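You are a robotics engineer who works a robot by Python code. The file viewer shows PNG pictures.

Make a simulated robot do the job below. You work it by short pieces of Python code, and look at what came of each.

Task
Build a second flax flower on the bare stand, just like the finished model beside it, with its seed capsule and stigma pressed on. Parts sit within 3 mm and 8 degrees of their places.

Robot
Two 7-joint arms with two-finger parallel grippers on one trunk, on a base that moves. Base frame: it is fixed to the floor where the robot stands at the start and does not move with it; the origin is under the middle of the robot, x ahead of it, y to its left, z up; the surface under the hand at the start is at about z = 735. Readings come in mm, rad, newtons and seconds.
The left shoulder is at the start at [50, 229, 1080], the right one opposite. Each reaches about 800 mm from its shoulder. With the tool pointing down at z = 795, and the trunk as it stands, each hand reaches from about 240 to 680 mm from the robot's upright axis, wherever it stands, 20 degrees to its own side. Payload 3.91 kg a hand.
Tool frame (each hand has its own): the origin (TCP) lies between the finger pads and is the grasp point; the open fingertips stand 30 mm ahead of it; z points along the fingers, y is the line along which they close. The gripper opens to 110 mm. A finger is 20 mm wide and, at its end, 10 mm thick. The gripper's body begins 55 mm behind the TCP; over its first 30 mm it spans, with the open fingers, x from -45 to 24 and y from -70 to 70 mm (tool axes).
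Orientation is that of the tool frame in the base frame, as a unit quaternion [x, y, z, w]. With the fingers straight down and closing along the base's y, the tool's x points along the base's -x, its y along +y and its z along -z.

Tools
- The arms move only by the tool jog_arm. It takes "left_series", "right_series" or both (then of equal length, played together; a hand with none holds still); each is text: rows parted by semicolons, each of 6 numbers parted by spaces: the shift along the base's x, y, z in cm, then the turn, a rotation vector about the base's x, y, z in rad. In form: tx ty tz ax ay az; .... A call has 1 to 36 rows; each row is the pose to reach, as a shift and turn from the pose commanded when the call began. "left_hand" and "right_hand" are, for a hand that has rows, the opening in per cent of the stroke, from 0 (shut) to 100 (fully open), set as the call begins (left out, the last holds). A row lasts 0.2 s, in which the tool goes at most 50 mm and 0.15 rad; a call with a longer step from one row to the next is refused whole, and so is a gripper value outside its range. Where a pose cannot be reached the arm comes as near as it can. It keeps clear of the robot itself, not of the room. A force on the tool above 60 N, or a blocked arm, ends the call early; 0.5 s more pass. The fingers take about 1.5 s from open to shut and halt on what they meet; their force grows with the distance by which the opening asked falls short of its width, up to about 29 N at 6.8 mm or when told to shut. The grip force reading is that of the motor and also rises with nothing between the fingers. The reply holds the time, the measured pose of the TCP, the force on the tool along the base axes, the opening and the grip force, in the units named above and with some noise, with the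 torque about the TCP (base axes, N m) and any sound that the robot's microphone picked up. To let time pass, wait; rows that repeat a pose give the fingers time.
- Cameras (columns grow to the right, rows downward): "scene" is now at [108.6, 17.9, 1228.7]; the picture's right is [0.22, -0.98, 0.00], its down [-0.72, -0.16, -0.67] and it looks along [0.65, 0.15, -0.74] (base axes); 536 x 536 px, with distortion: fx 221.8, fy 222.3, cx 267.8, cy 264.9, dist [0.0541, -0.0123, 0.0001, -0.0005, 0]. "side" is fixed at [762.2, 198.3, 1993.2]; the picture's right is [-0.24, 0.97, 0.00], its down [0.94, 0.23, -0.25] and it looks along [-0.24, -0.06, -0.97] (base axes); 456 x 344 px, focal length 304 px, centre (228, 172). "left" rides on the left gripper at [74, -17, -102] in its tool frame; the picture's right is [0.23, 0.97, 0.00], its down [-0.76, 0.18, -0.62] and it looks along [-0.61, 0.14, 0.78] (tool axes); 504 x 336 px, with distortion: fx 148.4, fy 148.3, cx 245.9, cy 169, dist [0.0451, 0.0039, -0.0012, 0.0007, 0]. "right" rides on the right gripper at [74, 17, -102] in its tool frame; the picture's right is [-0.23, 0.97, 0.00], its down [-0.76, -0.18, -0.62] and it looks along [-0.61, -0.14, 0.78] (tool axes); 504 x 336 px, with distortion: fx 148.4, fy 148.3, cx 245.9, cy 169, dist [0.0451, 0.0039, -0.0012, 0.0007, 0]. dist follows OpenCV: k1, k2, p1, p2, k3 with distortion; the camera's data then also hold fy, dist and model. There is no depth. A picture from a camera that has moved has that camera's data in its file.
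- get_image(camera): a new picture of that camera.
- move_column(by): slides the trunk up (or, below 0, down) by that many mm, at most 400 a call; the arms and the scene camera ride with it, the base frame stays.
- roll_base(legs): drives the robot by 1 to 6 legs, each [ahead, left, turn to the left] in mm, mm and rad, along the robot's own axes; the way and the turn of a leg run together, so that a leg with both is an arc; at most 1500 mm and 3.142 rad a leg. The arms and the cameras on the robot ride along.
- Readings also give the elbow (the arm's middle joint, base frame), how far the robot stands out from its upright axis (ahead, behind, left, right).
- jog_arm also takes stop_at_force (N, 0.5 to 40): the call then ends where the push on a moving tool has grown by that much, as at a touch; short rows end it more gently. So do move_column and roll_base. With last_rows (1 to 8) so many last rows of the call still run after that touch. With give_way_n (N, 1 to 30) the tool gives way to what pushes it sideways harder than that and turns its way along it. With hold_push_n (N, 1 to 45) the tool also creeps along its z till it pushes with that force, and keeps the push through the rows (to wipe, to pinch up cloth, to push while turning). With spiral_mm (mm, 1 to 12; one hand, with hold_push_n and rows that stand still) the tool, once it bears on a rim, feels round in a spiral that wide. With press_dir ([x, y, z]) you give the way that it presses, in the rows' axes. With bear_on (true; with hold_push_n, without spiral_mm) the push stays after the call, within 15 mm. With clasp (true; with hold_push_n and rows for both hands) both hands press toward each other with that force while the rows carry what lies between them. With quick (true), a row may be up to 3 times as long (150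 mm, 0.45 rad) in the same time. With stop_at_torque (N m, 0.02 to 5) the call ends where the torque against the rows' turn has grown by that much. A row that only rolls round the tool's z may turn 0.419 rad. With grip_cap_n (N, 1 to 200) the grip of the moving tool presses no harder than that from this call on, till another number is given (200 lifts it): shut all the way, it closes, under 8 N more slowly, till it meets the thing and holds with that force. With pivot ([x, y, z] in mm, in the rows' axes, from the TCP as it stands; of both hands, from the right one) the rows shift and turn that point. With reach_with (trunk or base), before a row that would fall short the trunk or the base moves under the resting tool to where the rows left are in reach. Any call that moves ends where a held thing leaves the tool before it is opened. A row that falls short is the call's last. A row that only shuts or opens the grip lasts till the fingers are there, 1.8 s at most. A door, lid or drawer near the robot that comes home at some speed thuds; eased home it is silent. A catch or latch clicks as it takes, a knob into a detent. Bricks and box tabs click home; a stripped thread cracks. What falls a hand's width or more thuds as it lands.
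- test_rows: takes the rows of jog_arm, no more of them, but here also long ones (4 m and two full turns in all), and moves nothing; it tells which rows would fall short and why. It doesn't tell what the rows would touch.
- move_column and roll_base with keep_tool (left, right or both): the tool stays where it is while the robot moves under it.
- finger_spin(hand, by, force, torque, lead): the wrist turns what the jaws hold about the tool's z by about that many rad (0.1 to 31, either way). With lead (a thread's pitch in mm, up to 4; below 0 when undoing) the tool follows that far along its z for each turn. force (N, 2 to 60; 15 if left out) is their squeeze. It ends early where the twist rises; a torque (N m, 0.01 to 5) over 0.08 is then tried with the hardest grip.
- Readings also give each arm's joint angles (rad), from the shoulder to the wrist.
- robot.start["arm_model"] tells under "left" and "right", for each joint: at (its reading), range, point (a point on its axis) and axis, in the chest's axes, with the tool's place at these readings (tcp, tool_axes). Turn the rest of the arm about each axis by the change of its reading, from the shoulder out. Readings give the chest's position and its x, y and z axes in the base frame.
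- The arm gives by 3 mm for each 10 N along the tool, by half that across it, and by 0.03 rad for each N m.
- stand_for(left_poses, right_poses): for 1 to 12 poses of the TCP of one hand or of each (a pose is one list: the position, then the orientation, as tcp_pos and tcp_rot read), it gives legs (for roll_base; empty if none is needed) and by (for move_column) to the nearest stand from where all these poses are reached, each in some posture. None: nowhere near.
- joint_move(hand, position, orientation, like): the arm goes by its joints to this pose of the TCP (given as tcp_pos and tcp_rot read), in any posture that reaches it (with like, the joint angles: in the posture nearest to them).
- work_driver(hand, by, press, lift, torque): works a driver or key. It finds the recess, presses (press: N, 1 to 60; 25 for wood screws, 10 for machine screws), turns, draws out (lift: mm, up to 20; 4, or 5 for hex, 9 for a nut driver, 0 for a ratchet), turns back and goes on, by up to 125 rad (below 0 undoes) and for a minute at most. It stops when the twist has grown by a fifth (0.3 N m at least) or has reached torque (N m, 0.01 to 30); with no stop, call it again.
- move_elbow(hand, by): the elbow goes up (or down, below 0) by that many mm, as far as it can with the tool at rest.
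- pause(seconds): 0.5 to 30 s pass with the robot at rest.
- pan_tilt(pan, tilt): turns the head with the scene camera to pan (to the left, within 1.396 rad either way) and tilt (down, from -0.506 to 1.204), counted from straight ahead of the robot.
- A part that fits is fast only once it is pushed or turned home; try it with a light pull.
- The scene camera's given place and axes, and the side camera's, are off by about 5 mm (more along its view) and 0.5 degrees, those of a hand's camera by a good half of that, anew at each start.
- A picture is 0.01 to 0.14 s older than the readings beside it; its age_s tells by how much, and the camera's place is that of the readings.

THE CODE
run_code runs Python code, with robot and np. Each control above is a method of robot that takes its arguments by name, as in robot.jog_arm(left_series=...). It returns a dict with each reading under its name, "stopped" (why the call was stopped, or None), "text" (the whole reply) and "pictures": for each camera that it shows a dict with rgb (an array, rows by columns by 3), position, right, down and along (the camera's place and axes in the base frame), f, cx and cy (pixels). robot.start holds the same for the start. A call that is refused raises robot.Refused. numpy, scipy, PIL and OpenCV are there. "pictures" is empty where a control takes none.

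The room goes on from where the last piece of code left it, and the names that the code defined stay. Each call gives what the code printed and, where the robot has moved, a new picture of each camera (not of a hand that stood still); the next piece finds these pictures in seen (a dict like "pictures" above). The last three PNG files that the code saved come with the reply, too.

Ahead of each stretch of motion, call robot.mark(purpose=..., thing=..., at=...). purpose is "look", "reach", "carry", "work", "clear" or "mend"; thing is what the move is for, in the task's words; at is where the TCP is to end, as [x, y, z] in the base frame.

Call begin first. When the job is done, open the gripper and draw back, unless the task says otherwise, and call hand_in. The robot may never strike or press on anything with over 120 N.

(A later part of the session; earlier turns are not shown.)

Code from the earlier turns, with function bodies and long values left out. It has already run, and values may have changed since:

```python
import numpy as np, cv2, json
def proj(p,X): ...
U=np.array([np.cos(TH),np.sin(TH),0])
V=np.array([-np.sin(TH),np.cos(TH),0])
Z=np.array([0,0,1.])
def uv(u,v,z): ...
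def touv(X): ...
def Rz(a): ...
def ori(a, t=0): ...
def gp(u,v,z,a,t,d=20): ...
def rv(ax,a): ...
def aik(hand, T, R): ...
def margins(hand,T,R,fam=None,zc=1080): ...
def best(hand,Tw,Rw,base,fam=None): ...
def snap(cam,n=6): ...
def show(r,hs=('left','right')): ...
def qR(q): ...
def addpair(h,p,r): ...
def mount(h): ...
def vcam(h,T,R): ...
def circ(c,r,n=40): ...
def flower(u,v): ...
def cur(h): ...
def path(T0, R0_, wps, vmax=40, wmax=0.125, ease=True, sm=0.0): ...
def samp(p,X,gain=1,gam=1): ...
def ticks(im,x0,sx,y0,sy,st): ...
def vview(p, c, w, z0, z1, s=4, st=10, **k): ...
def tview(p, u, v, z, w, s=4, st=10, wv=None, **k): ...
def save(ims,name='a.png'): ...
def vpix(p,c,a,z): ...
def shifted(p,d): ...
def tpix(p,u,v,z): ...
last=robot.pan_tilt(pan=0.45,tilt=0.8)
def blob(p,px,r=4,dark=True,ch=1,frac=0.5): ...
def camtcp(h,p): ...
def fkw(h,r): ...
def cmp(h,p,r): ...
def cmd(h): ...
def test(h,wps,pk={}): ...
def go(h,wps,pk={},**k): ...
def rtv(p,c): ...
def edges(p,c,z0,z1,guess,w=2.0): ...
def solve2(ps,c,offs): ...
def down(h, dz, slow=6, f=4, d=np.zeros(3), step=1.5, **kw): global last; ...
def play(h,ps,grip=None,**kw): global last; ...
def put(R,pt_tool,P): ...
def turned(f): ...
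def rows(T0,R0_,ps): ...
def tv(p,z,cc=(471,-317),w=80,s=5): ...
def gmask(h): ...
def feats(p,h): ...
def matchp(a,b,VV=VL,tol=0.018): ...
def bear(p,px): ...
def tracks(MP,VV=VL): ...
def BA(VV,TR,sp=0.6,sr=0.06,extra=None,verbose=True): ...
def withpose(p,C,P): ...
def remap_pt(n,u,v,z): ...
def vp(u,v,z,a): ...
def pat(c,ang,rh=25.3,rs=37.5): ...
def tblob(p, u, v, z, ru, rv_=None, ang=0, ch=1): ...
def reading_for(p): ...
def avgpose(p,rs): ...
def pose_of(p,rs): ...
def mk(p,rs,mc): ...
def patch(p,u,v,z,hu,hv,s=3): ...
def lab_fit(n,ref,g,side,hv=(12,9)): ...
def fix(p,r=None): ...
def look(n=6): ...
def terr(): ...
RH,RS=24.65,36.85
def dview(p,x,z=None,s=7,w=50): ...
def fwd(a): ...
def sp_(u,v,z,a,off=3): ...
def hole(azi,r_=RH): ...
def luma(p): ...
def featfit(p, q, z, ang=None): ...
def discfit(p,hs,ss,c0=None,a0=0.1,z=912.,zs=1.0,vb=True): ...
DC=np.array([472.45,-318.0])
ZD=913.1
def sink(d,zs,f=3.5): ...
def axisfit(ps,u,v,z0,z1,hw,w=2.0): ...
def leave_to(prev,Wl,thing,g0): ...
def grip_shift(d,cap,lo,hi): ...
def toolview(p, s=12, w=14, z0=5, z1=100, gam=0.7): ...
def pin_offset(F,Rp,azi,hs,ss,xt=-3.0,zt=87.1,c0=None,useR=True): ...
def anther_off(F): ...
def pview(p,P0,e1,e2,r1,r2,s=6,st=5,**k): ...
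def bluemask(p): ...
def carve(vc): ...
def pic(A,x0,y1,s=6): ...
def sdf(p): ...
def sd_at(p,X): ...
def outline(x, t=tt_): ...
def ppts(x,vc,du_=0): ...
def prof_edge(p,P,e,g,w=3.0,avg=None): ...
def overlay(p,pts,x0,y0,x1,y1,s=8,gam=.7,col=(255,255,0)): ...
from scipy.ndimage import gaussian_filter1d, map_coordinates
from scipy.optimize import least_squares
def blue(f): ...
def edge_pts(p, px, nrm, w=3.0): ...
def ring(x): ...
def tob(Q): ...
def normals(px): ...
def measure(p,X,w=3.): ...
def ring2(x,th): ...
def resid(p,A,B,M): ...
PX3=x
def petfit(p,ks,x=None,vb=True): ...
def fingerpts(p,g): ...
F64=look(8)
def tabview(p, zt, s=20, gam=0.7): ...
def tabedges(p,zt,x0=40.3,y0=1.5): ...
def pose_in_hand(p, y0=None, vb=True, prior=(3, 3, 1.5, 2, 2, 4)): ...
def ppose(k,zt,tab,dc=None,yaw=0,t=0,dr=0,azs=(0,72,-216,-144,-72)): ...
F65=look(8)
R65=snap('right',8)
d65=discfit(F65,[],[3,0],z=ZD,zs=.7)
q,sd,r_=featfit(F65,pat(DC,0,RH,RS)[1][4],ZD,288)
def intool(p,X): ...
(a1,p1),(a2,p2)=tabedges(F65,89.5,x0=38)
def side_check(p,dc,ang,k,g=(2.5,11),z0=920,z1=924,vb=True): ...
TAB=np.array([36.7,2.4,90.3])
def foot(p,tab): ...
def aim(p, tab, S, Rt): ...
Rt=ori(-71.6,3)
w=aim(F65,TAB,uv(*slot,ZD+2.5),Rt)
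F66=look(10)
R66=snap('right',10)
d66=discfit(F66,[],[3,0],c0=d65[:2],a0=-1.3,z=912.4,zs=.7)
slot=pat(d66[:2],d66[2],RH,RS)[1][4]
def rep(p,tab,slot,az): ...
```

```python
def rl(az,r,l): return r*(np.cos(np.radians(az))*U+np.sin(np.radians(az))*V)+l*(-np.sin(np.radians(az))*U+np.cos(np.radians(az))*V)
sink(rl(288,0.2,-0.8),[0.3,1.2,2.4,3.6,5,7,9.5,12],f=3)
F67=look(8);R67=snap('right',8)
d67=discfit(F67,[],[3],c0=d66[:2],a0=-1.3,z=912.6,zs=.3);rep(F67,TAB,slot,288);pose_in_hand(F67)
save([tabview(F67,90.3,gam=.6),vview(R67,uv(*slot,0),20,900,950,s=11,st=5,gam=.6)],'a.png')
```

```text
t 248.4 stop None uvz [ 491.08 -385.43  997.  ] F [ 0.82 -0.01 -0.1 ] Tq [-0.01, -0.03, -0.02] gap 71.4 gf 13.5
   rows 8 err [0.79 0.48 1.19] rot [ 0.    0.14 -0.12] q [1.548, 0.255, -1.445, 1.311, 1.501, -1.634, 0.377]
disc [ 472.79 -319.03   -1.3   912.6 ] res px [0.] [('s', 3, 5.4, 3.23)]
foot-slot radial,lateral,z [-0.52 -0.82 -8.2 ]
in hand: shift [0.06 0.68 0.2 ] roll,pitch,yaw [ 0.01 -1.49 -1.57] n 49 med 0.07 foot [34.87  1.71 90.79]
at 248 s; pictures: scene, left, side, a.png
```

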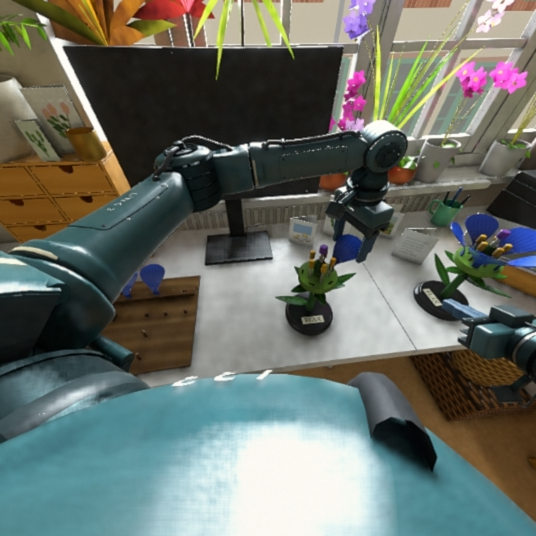

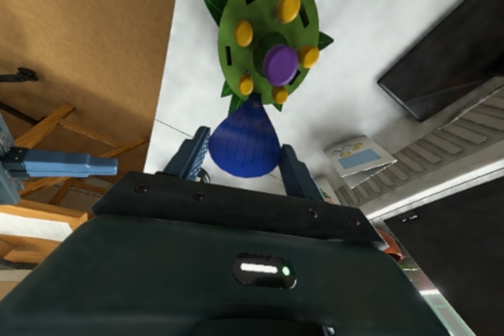

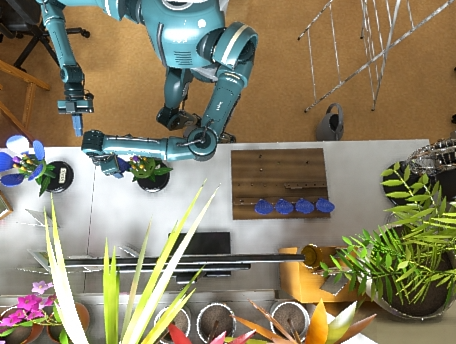

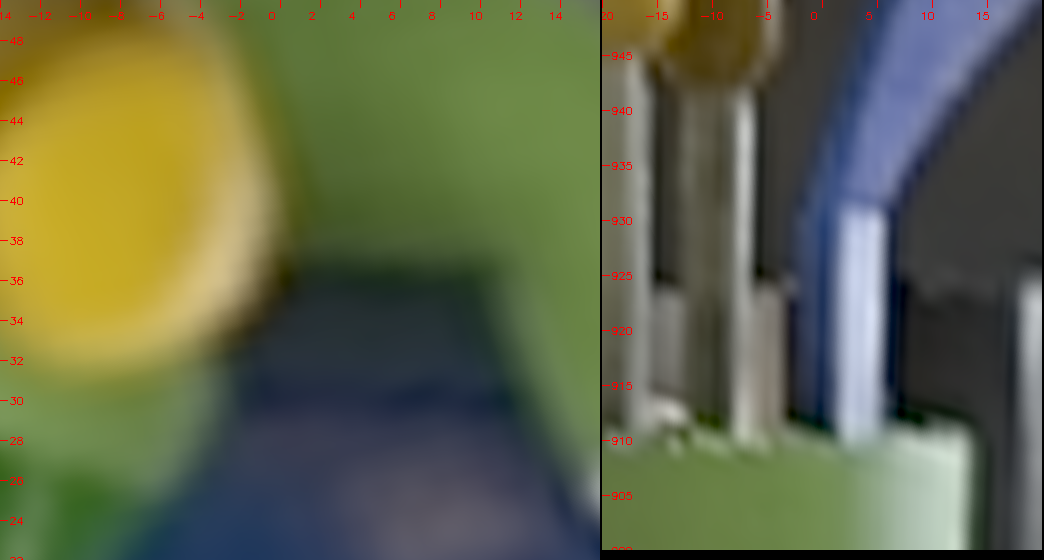

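```python
sink(rl(288,0.1,0.2),[2,4,5.5,6.5,7.5,8.5,9.5,10.5],f=3.5)
F68=look(6);R68=snap('right',8)
rep(F68,TAB,slot,288);pose_in_hand(F68)
MDL=np.array([469.5,-731.5])
save([vview(R68,uv(*slot,0),30,895,965,s=10,st=5,gam=.6),vview(R68,uv(*MDL,0),60,895,965,s=10,st=5,gam=.6)],'a.png')
```

```text
t 250.8 stop stopped in row 8 (left hand): the force on the tool changed by as much as was asked; the commanded pose now lies on the row's line, as far along as the tool got uvz [ 491.36 -385.92  987.8 ] F [ 0.66 -1.42  0.4 ] Tq [0.0, -0.02, -0.03] gap 71.4 gf 14.1
   rows 8 err [0.85 0.03 2.49] rot [ 0.    0.14 -0.12] q [1.531, 0.257, -1.464, 1.312, 1.491, -1.607, 0.377]
    ["stopped in row 8 (left hand): the force on the tool changed by as much as was asked; the commanded pose now lies on the row's line, as far along as the tool got"]
foot-slot radial,lateral,z [ -0.32  -0.26 -17.75]
in hand: shift [0.01 0.76 0.3 ] roll,pitch,yaw [-0.4  -0.63 -1.97] n 46 med 0.07 foot [36.01  1.57 90.12]
at 251 s; pictures: scene, left, side, a.png
```

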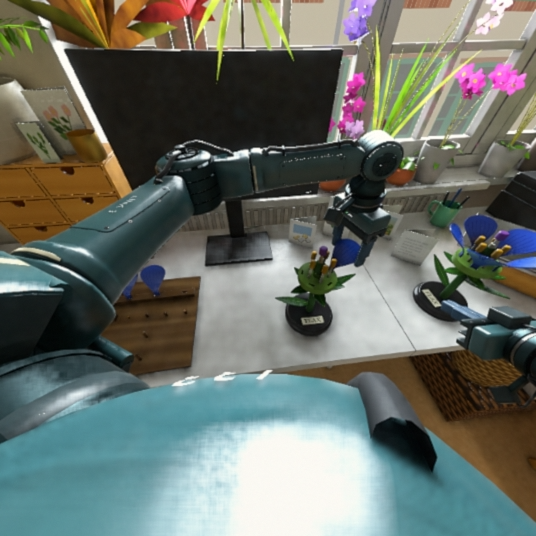

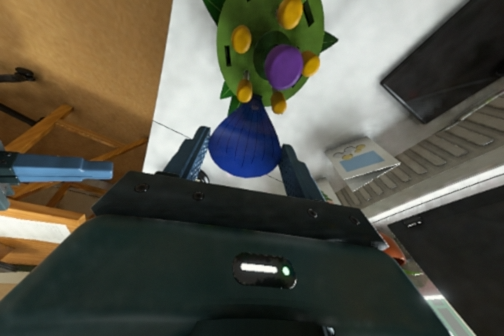

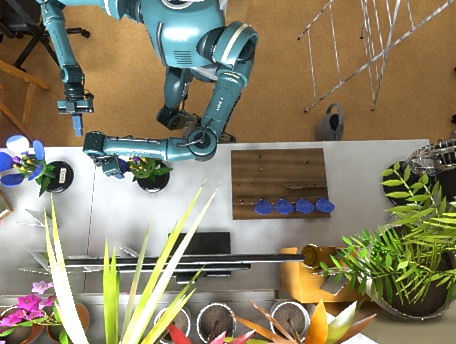

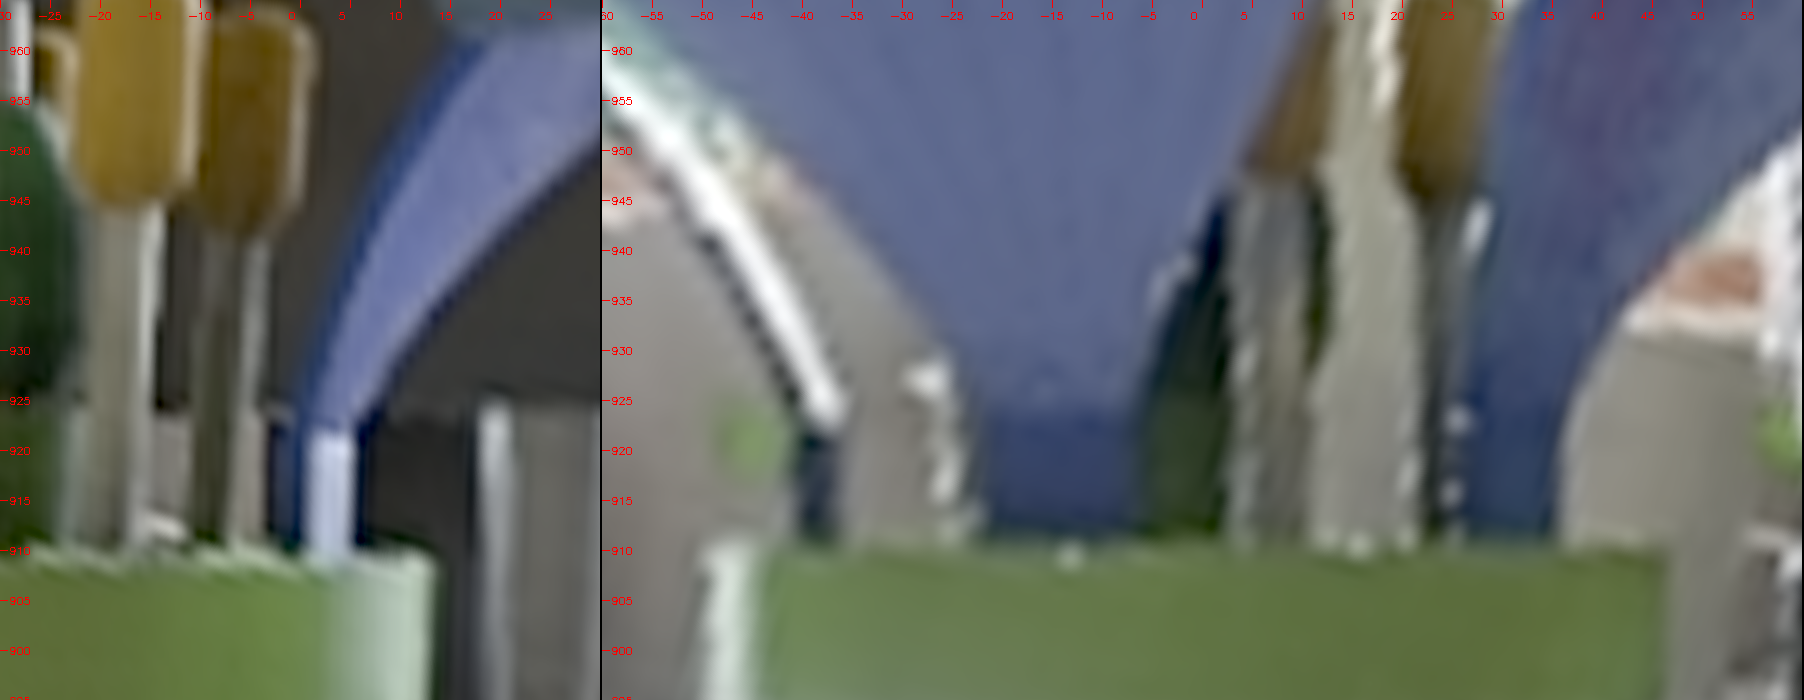

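```python
petfit(F64,[1,2,3,4])
def release_and_reach(vc,via,rise=1048):
    T,R=cmd('left');W1=[(T+(rise-T[2])*Z,R)]
    W2=via+[vp(598,vc,905,0),vp(601,vc,850,0),vp(605,vc,832.5,0)]
    tt=test('left',W1+W2,dict(sm=14));assert 'every row' in tt,tt
    robot.mark(purpose="clear",thing="petal",at=list(W1[0][0]))
    go('left',[],grip=78,hold=1,quiet=True)
    go('left',W1,quiet=True)
    robot.mark(purpose="reach",thing="petal",at=list(uv(624.5,vc,832)))
    go('left',W2,grip=73,pk=dict(sm=18))
release_and_reach(131.8,[vp(535,-300,1058,-55),vp(575,-60,1000,-18)])
F70=look(8);R70=snap('right',8);ys=petfit(F70,[1,2,3])
save(overlay(F70,proj(F70,np.vstack([tob(ring(PX3)+y) for y in ys]+[fingerpts(F70,last['left_finger_gap'])])),170,80,370,210,6),'a.png')
save([vview(R70,uv(*DC,0),105,885,1010,s=6,st=10,gam=.6)],'b.png')
```

```text
petal 1 [ -0.73 133.7    0.64] n 54 med 0.1961049307441718
petal 2 [ -0.58 213.91  -0.34] n 69 med 0.12523757199982366
petal 3 [ -1.45 292.42   0.29] n 53 med 0.11267473601623551
petal 4 [ -2.3  371.26   0.35] n 40 med 0.11627652680683365
t 251.3 stop None uvz [ 491.29 -385.8   987.7 ] F [-0.41  0.01  0.  ] Tq [-0.02, -0.02, 0.03] gap 78.3 gf 0.0
    ["left joints allow a turn about the tool's z of: [3.316, -2.618]"]
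t 252.5 stop None uvz [ 491.38 -385.83 1046.6 ] F [ 0.68 -0.18  0.2 ] Tq [-0.01, 0.01, 0.0] gap 78.3 gf 0.1
    ["left joints allow a turn about the tool's z of: [3.316, -2.618]"]
t 256.6 stop None uvz [604.63 132.63 831.6 ] F [ 0.03  0.51 -0.3 ] Tq [-0.02, -0.02, -0.01] gap 73.4 gf 0.0
   rows 18 err [-0.37  0.83 -0.9 ] rot [-0.21 -0.14 -0.3 ] q [1.098, 1.566, -1.553, 1.669, 1.522, -1.117, 0.688] chest z 1163.4
    ["left joints allow a turn about the tool's z of: [3.665, -2.269]"]
petal 1 [  0.41 134.92  -0.42] n 69 med 0.2311542206132219
petal 2 [ -0.79 212.74   0.73] n 48 med 0.11218584700872043
petal 3 [  0.21 294.96  -0.53] n 69 med 0.1731229682338533
at 257 s; pictures: scene, left, side, a.png, b.png
```

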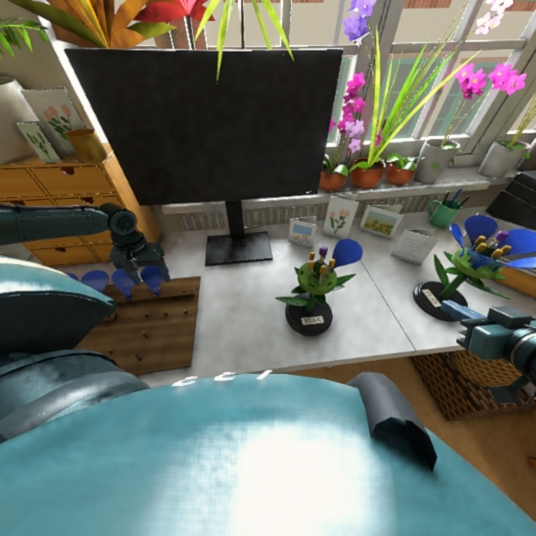

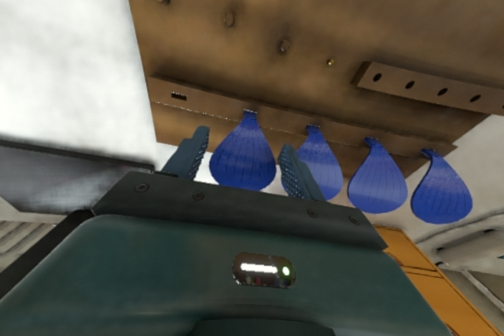

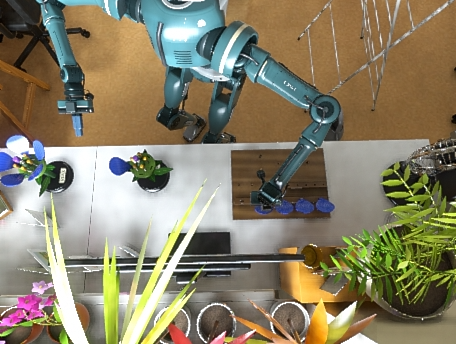

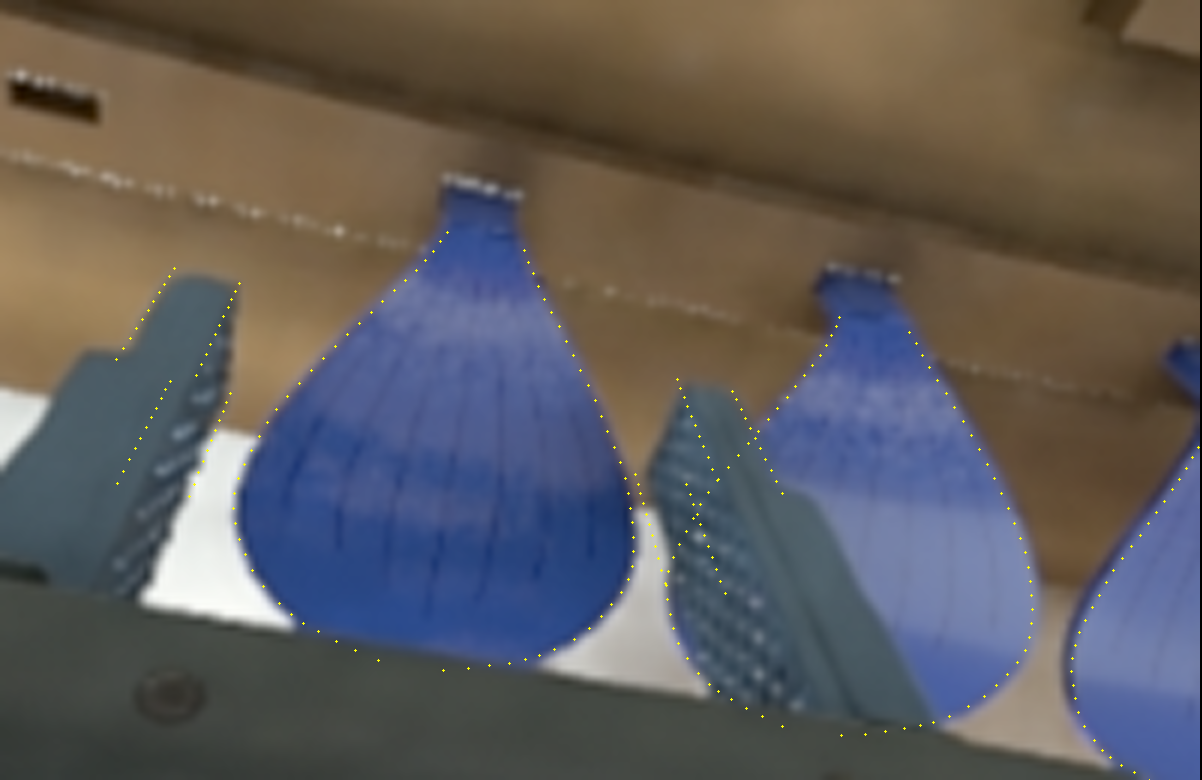

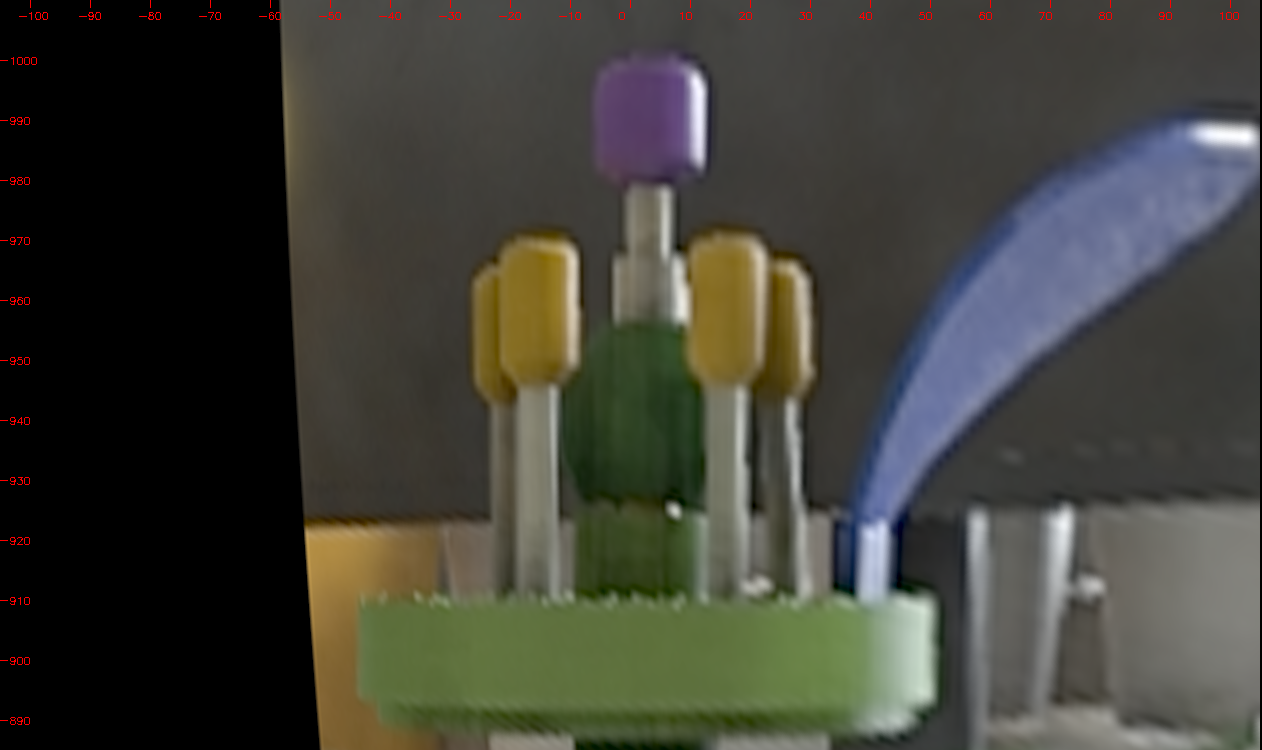

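```python
def pick(p,vt):
    # vt: wanted actual v of the TCP
    off=touv(cmd('left')[0])-touv(p['T']);v=vt+off[1];z=833+np.clip(off[2],-1,1);u0=touv(cmd('left')[0])[0]
    play('left',[vp(u,v,z,0) for u in (609.5,614,618,621.5,624.5)],stop_at_force=4)
    assert not last['stopped']
    grip_shift(0*V,15,69,73)
    robot.mark(purpose="carry",thing="petal",at=list(NEXT))
    T,R=cmd('left')
    play('left',[(T+z*Z,R) for z in (4,9,14,19,24)],stop_at_force=9)
    assert not last['stopped']
NEXT=ppose(0,896,TAB,t=3)[0]
pick(F70,131.6)
F71=look(8);y,ft=pose_in_hand(F71)
save([tabview(F64,90.3),tabview(F71,90.3)],'a.png')
```

```text
t 258.0 stop None uvz [622.8  131.28 832.9 ] F [-0.3  -0.75  0.8 ] Tq [0.0, 0.0, 0.0] gap 73.4 gf 0.0
   rows 5 err [-1.7   0.09 -0.9 ] rot [-0.21 -0.14 -0.18] q [1.107, 1.518, -1.534, 1.583, 1.541, -1.141, 0.644]
t 259.1 stop None uvz [622.9  131.26 833.1 ] F [-1.11  0.09  0.  ] Tq [0.01, 0.01, 0.01] gap 71.4 gf 14.3
    ["left joints allow a turn about the tool's z of: [3.665, -2.269]"]
t 260.6 stop None uvz [623.53 131.29 856.4 ] F [-0.26  0.17  0.2 ] Tq [-0.01, -0.01, 0.01] gap 71.3 gf 13.6
   rows 5 err [-0.97  0.11 -1.4 ] rot [-0.2  -0.26 -0.18] q [1.134, 1.55, -1.496, 1.616, 1.545, -1.208, 0.646]
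in hand: shift [0.38 0.71 0.57] roll,pitch,yaw [-0.1   0.08 -0.78] n 59 med 0.08 foot [36.52  1.12 89.38]
at 261 s; pictures: scene, left, side, a.png
```

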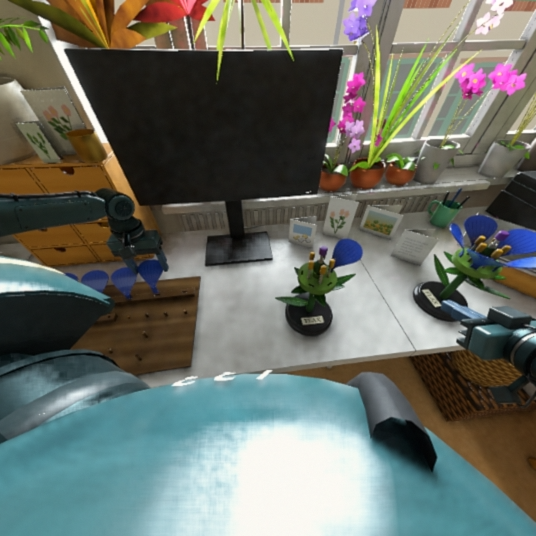

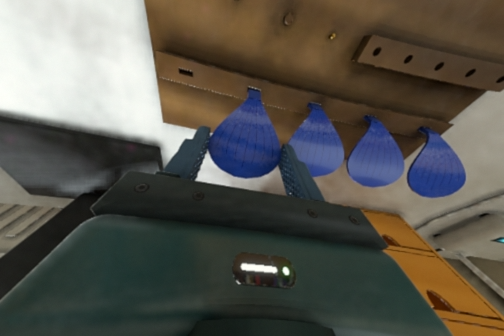

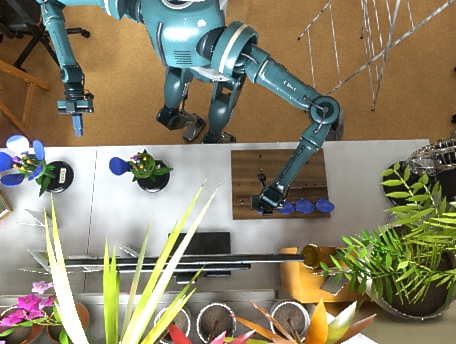

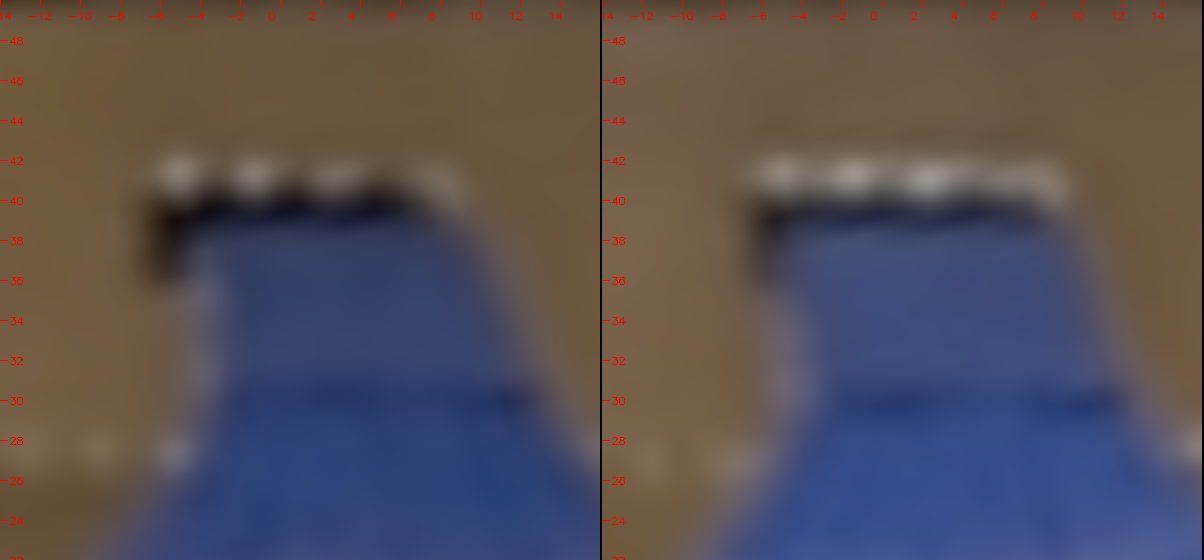

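```python
def rimpts(p,c,z,r=47.5,w=2.5):
    th=np.radians(np.arange(0,360,3.));X=uv(*c,z)+r*(np.cos(th)[:,None]*U+np.sin(th)[:,None]*V)
    px=proj(p,X);n=proj(p,X+(np.cos(th)[:,None]*U+np.sin(th)[:,None]*V))-px
    t=np.gradient(px,axis=0);nn=np.c_[t[:,1],-t[:,0]];nn/=np.linalg.norm(nn,axis=1)[:,None];nn*=np.sign((nn*n).sum(1))[:,None]
    a=np.arange(-w-3,w+3.01,.1);Y=px[:,None]+a[None,:,None]*nn[:,None]
    pr=np.stack([map_coordinates(p['f32'][...,k],[Y[...,1],Y[...,0]],order=3,mode='nearest') for k in range(3)],-1)
    gm=np.linalg.norm(gaussian_filter1d(pr,4,axis=1,order=1),axis=2);m=np.abs(a)<=w;P=[];ok=[]
    for i in range(len(px)):
        y=gm[i]*m;j=y.argmax();k=np.clip(y-.6*y[j],0,None)*(np.abs(a-a[j])<1.5);o=(a*k).sum()/k.sum();P.append(px[i]+o*nn[i])
        ins=pr[i,max(j-22,0)];out=pr[i,min(j+22,len(a)-1)]
        ok.append(ins[1]>1.15*ins[0] and ins[1]>1.5*ins[2] and out.min()>110 and out.max()<1.2*out.min() and abs(a[j])<w-.3 and 3<px[i,1]<332)
    return th,np.array(P),nn,np.array(ok)
def rimfit(p,c0,z=None,r=None,vb=True):
    x=np.array([*c0,ZD-.5 if z is None else z,47.5 if r is None else r])
    for it in range(3):
        th,P,nn,ok=rimpts(p,x[:2],x[2],x[3]);E=np.cos(th)[:,None]*U+np.sin(th)[:,None]*V
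        s=least_squares(lambda x:np.r_[((proj(p,uv(*x[:3])+x[3]*E)-P)*nn).sum(1)[ok]/.15,(x[2]-(z or 912.6))/(.01 if z else 1),(x[3]-(r or 47.5))/(.01 if r else 3)],x,loss='soft_l1');x=s.x
    if vb: print('rim',x,'n',ok.sum(),'med',round(np.median(np.abs(s.fun))*.15,2))
    return x
for p,d in ((F65,d65),(F66,d66)): print(d);rimfit(p,d[:2],z=d[3])
for p in (F67,F68): rimfit(p,d66[:2],z=912.6)
def tabreg(p,ref):
    out=[]
    for q in (ref,p):
        xs,ys=np.meshgrid(np.arange(31.5,36,.25),np.arange(-9,17,.05),indexing='ij');X=q['T']+np.stack([xs,ys,0*xs+90.3],-1).reshape(-1,3)@q['R'].T;px=proj(q,X)
        b=map_coordinates(q['f32'][...,2]-q['f32'][...,0],[px[:,1],px[:,0]],order=3).reshape(xs.shape).mean(0);g=gaussian_filter1d(b,8,order=1);y=ys[0]
        e=[(y*k).sum()/k.sum() for k in (np.clip(g-.5*g.max(),0,None),np.clip(-g+.5*g.min(),0,None))]
        xs,ys=np.meshgrid(np.arange(26,43,.05),np.arange(0,7,.25),indexing='ij');X=q['T']+np.stack([xs,ys,0*xs+90.3],-1).reshape(-1,3)@q['R'].T;px=proj(q,X)
        b=map_coordinates(q['f32'][...,2],[px[:,1],px[:,0]],order=3).reshape(xs.shape).mean(1);x=xs[:,0];g=-gaussian_filter1d(b,6,order=1)*(x>36);k=np.clip(g-.5*g.max(),0,None)
        g2=gaussian_filter1d(b,12,order=2)*((x>27.5)&(x<32.5));k2=np.clip(g2-.5*g2.max(),0,None)
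        out.append([(x*k).sum()/k.sum(),(x*k2).sum()/k2.sum(),*e,np.mean(e)])
    print('foot edge x, ledge x, sides, centre\n',np.array(out));return np.array(out[1])-out[0]
print(tabreg(F71,F64))
```

```text
[ 473.46 -318.96   -1.31  912.19]
rim [ 473.16 -318.85  912.19   46.8 ] n 41 med 0.05
[ 473.4  -319.5    -1.4   912.88]
rim [ 473.17 -319.43  912.88   46.79] n 41 med 0.05
rim [ 472.66 -318.97  912.6    46.89] n 40 med 0.08
rim [ 473.15 -317.83  912.6    46.95] n 37 med 0.06
foot edge x, ledge x, sides, centre
 [[38.68 30.23 -4.11 11.83  3.86]
 [40.45 30.01 -4.96 11.11  3.08]]
[ 1.77 -0.22 -0.85 -0.72 -0.79]
at 261 s; pictures: none, as the robot has not moved
```

```python
TAB=np.array([36.6,1.6,90.0]);DC2=np.array([473.2,-319.0]);ANG=-1.2
AZ=[0+ANG,72+ANG,-216+ANG,-144+ANG,-72+ANG]
W=[vp(620,120,900,0),vp(600,-90,1010,0),vp(590,-270,1036,0),ppose(0,934,TAB,DC2,yaw=.8,dr=16,azs=AZ),ppose(0,921,TAB,DC2,yaw=.8,dr=4,azs=AZ)]
go('left',W,pk=dict(sm=20))
F72=look(10);R72=snap('right',8)
r72=rimfit(F72,DC2,r=46.8)
d72=discfit(F72,[],[1],c0=r72[:2],a0=-1.3,z=r72[2],zs=.3)
q,sd,r_=featfit(F72,pat(r72[:2],-1.3,RH,RS)[1][0],r72[2],-1.3);print('direct',q,sd,r_,'by rim',pat(r72[:2],-1.3,RH,RS)[1][0])
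save([overlay(F72,[],195,0,325,130,7)],'a.png')
save([tabview(F72,90.3,gam=.6),tabview(F72,F72['T'][2]-r72[2],gam=.6)],'b.png')
```

```text
t 264.2 stop None uvz [ 548.78 -322.32 1009.5 ] F [ 0.06 -0.53  0.8 ] Tq [0.0, -0.04, -0.03] gap 71.3 gf 13.6
   rows 16 err [-1.85 -0.61 -1.5 ] rot [-0.08 -0.24 -0.12] q [1.491, 0.417, -1.337, 1.333, 1.447, -1.747, 1.464] chest z 1168.4
    ["left joints allow a turn about the tool's z of: [4.363, -1.571]"]
rim [ 471.45 -318.95  913.04   46.8 ] n 30 med 0.09
disc [ 471.78 -318.94   -1.3   913.04] res px [0.] [('s', 1, 4.6, 3.3)]
direct [ 508.21 -320.24] 14.403874846246747 3.0744666790996327 by rim [ 508.29 -319.79]
at 264 s; pictures: scene, left, side, a.png, b.png
```

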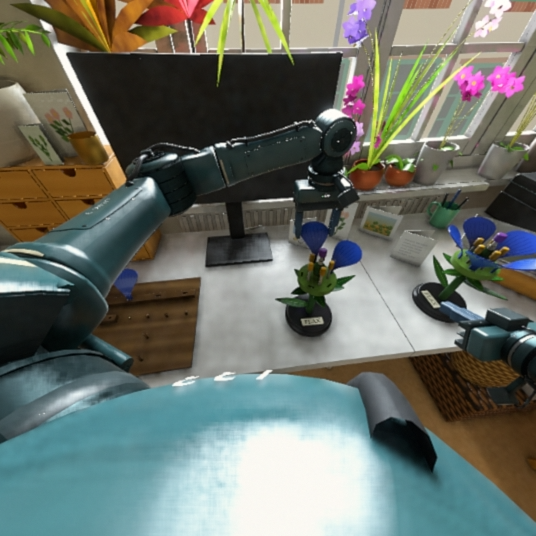

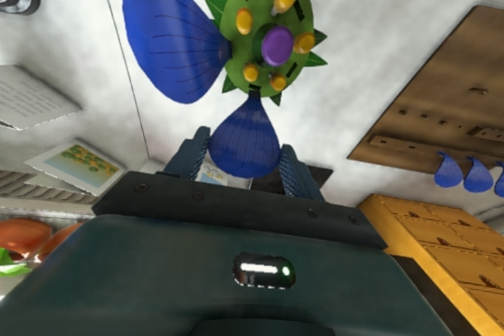

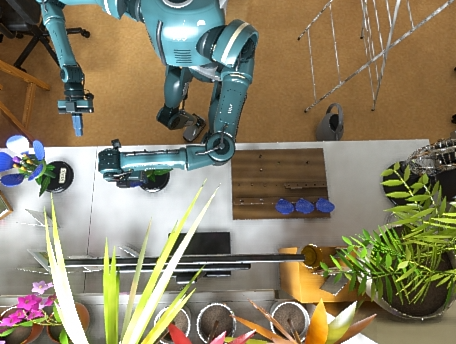

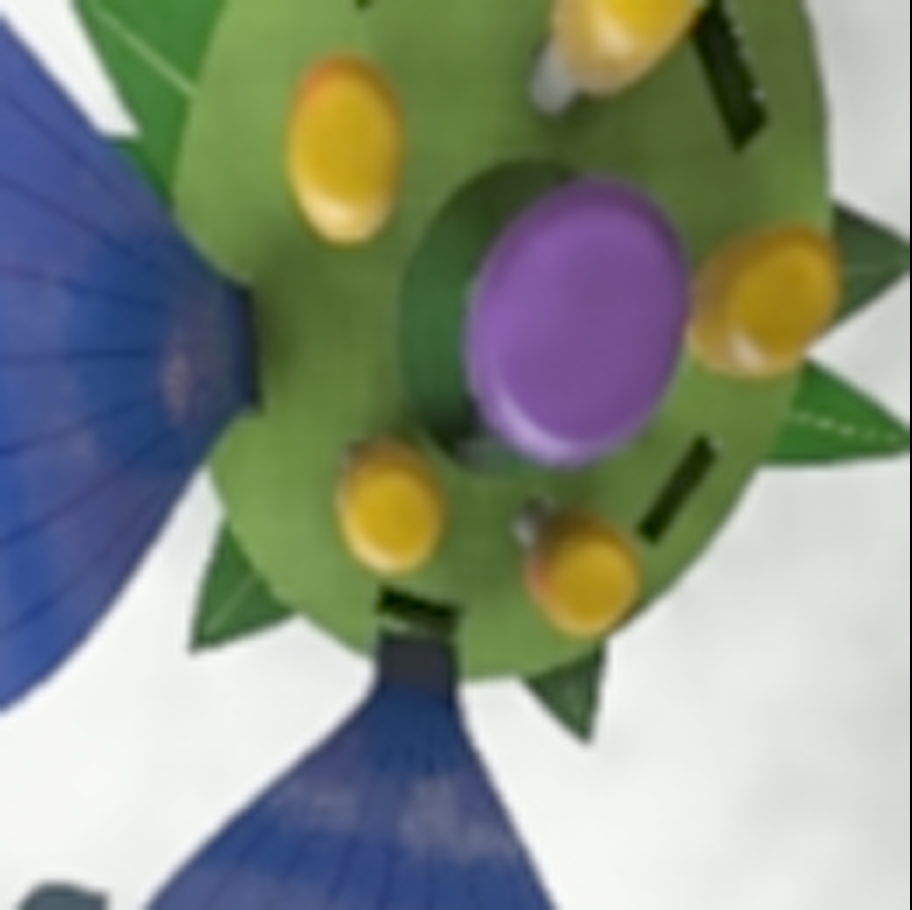

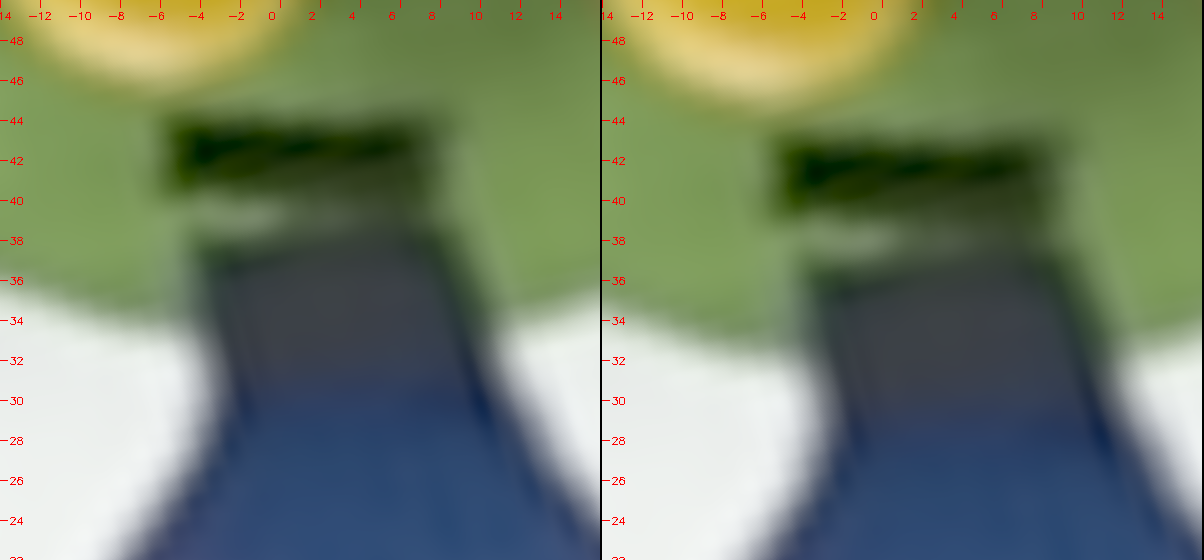

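```python
slot=np.array([508.35,-319.95]);rep(F72,TAB,slot,0);print(intool(F72,uv(*slot,r72[2])))
rel=slot-r72[:2]
w=aim(F72,TAB,uv(*slot,ZD+2.5),ori(-0.4,3))
go('left',[w],hold=1,pk=dict(vmax=5))
F73=look(10);R73=snap('right',8)
r73=rimfit(F73,r72[:2],z=r72[2],r=46.8);rimfit(F73,r72[:2],r=46.8)
d73=discfit(F73,[],[1],c0=r73[:2],a0=-1.3,z=r72[2],zs=.1);d73b=discfit(F73,[],[1,2],c0=r73[:2],a0=-1.3,z=r72[2],zs=.3)
o1=rep(F73,TAB,r73[:2]+rel,0);o2=rep(F73,TAB,slot+d73[:2]-d72[:2],0);o3=rep(F73,TAB,pat(d73b[:2],d73b[2],RH,RS)[1][0],0)
save([tabview(F73,90.3,gam=.6),vview(R73,uv(*slot,0),20,900,950,s=11,st=5,gam=.6)],'a.png')
```

```text
foot-slot radial,lateral,z [ 4.43 -0.15  6.87]
[41.06  1.73 96.92]
t 265.4 stop None uvz [ 541.29 -321.66 1007.3 ] F [-0.55 -0.89  0.  ] Tq [-0.02, 0.0, -0.01] gap 71.3 gf 13.8
   rows 5 err [-0.14 -0.13 -1.12] rot [ 0.05  0.23 -0.12] q [1.489, 0.426, -1.349, 1.4, 1.414, -1.74, 1.515] chest z 1168.4
    ["left joints allow a turn about the tool's z of: [4.538, -1.571]"]
rim [ 471.23 -318.49  913.04   46.8 ] n 33 med 0.08
rim [ 471.28 -318.38  912.72   46.8 ] n 33 med 0.09
disc [ 471.51 -318.38   -1.3   913.04] res px [0.] [('s', 1, 3.8, 3.23)]
disc [ 471.48 -318.2    -1.54  912.84] res px [0.13 0.06] [('s', 1, 3.8, 3.23), ('s', 2, 12.6, 3.41)]
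foot-slot radial,lateral,z [0.32 0.25 3.09]
foot-slot radial,lateral,z [0.37 0.15 3.09]
foot-slot radial,lateral,z [ 0.13 -0.04  3.09]
at 265 s; pictures: scene, left, side, a.png
```

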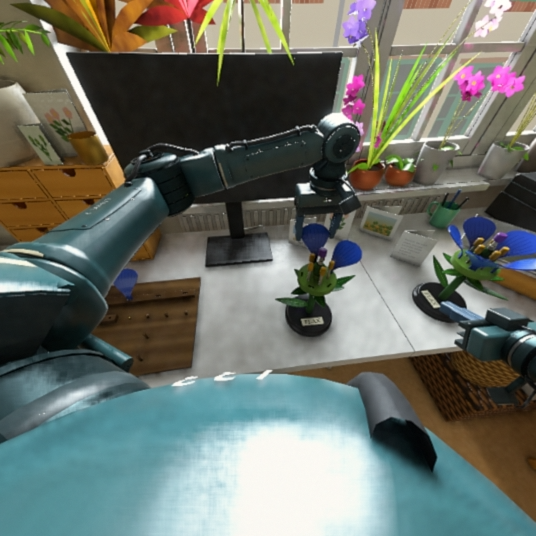

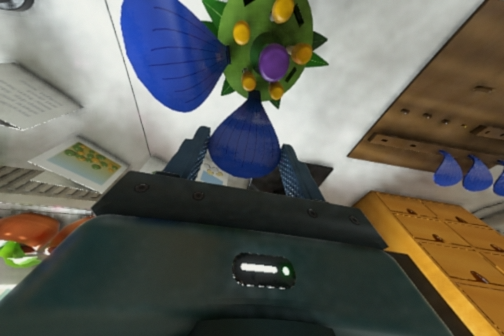

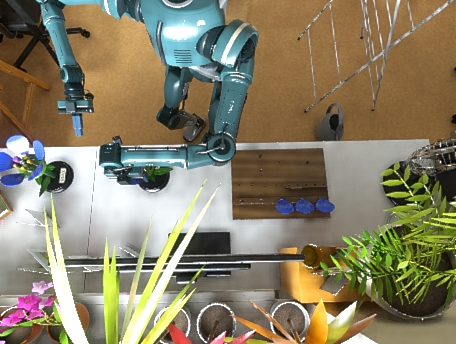

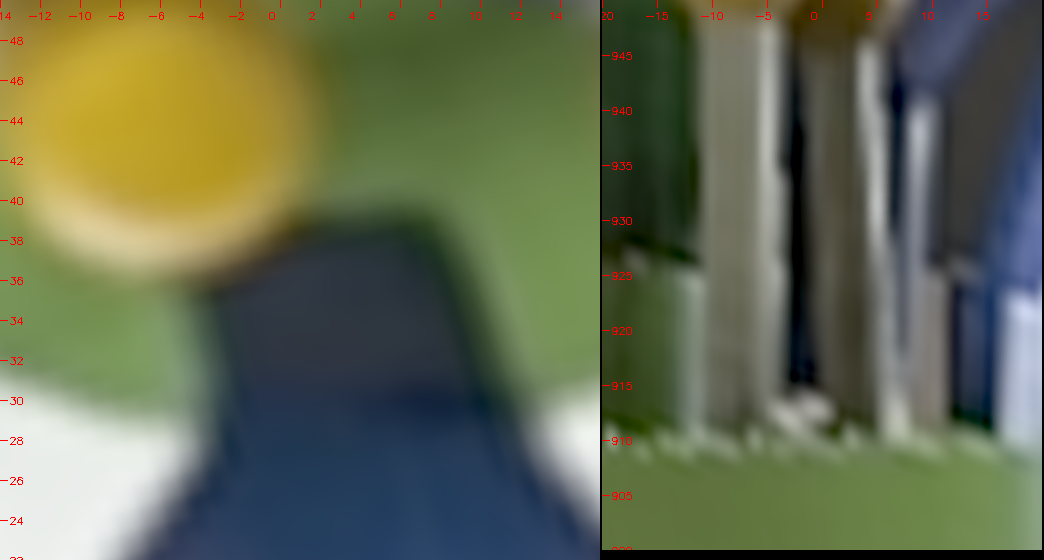

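```python
ZS=[1,2.2,3.4,4.6,6.5,10,14,17,18.5,19.7,20.9,22,23]
sink(rl(0,-0.2,-0.1),ZS,f=3)
F74=look(6);R74=snap('right',8)
rep(F74,TAB,slot,0);pose_in_hand(F74)
save([tabview(F74,90.3,gam=.6),vview(R74,uv(*slot,0),20,900,950,s=11,st=5,gam=.6)],'a.png')
```

```text
t 268.7 stop stopped in row 13 (left hand): the force on the tool changed by as much as was asked; the commanded pose now lies on the row's line, as far along as the tool got uvz [ 541.24 -321.85  987.3 ] F [0.  0.  1.3] Tq [0.02, -0.02, 0.0] gap 71.3 gf 14.6
   rows 13 err [ 0.01 -0.23  1.88] rot [ 0.05  0.23 -0.12] q [1.452, 0.428, -1.36, 1.401, 1.386, -1.709, 1.513]
    ["stopped in row 13 (left hand): the force on the tool changed by as much as was asked; the commanded pose now lies on the row's line, as far along as the tool got"]
foot-slot radial,lateral,z [  0.75   0.53 -17.34]
in hand: shift [0.68 0.67 0.41] roll,pitch,yaw [-0.07 -1.04 -1.47] n 47 med 0.06 foot [34.82  1.54 90.28]
at 269 s; pictures: scene, left, side, a.png
```

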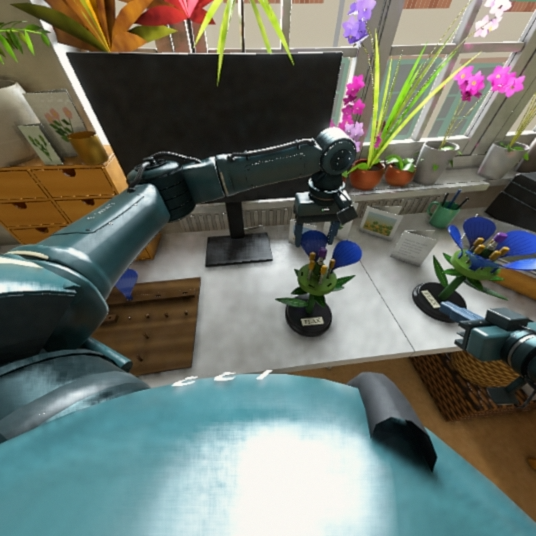

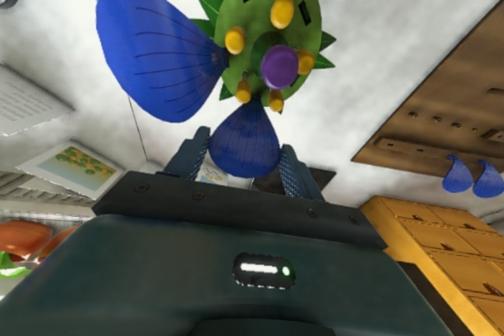

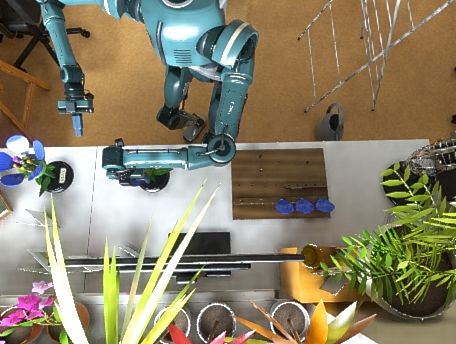

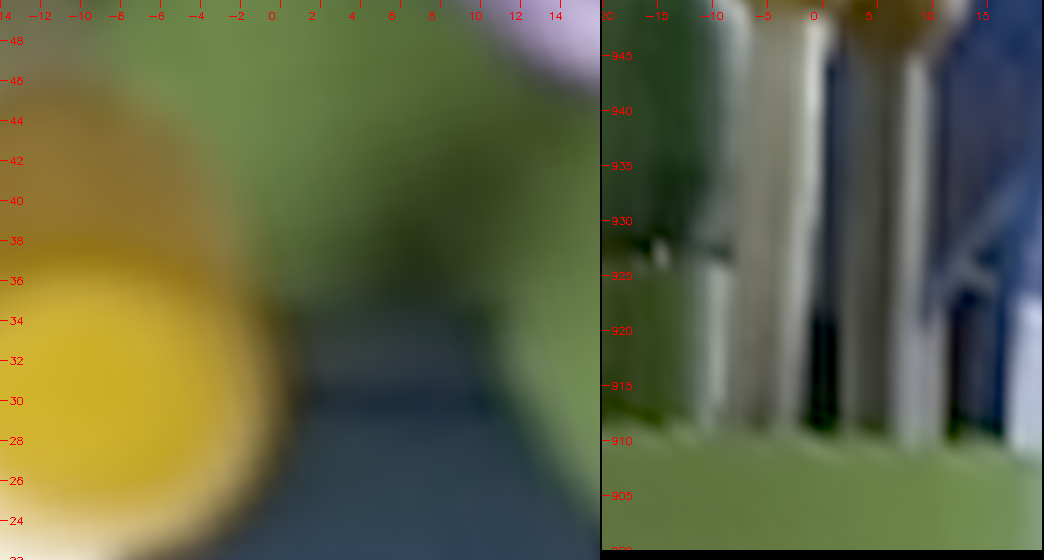

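```python
release_and_reach(212.0,[vp(570,-230,1052,0),vp(585,20,1000,0)],rise=1040)
F75=look(8);R75=snap('right',8);ys=petfit(F75,[2,3,4])
save(overlay(F75,proj(F75,np.vstack([tob(ring(PX3)+y) for y in ys]+[fingerpts(F75,last['left_finger_gap'])])),170,80,370,210,6),'a.png')
save([vview(p,uv(*DC,0),58,860,1010,s=5,st=10,gam=.6) for p in (R70,R74,R75)],'b.png')
```

```text
t 269.2 stop None uvz [ 539.55 -321.19  987.7 ] F [ 0.26 -0.59 -0.8 ] Tq [0.03, -0.02, 0.02] gap 78.4 gf 0.1
    ["left joints allow a turn about the tool's z of: [4.538, -1.571]"]
t 270.2 stop None uvz [ 541.49 -321.71 1039.4 ] F [-0.42  1.15  0.2 ] Tq [-0.01, -0.02, -0.01] gap 78.4 gf 0.1
    ["left joints allow a turn about the tool's z of: [4.538, -1.396]"]
t 274.1 stop None uvz [604.47 211.25 830.3 ] F [-0.04  0.22 -0.2 ] Tq [-0.03, 0.01, -0.02] gap 73.4 gf 0.0
   rows 18 err [-0.53 -0.75 -2.2 ] rot [-0.34 -0.04 -0.18] q [1.077, 1.667, -1.607, 1.543, 1.644, -1.044, 0.429] chest z 1167.1
    ["left joints allow a turn about the tool's z of: [3.316, -2.443]"]
petal 2 [ -0.88 214.52  -0.43] n 71 med 0.27538954058032267
petal 3 [ -1.76 291.99   0.41] n 45 med 0.114555064033065
petal 4 [ -0.58 373.82  -0.63] n 68 med 0.17379627195846042
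at 274 s; pictures: scene, left, side, a.png, b.png
```

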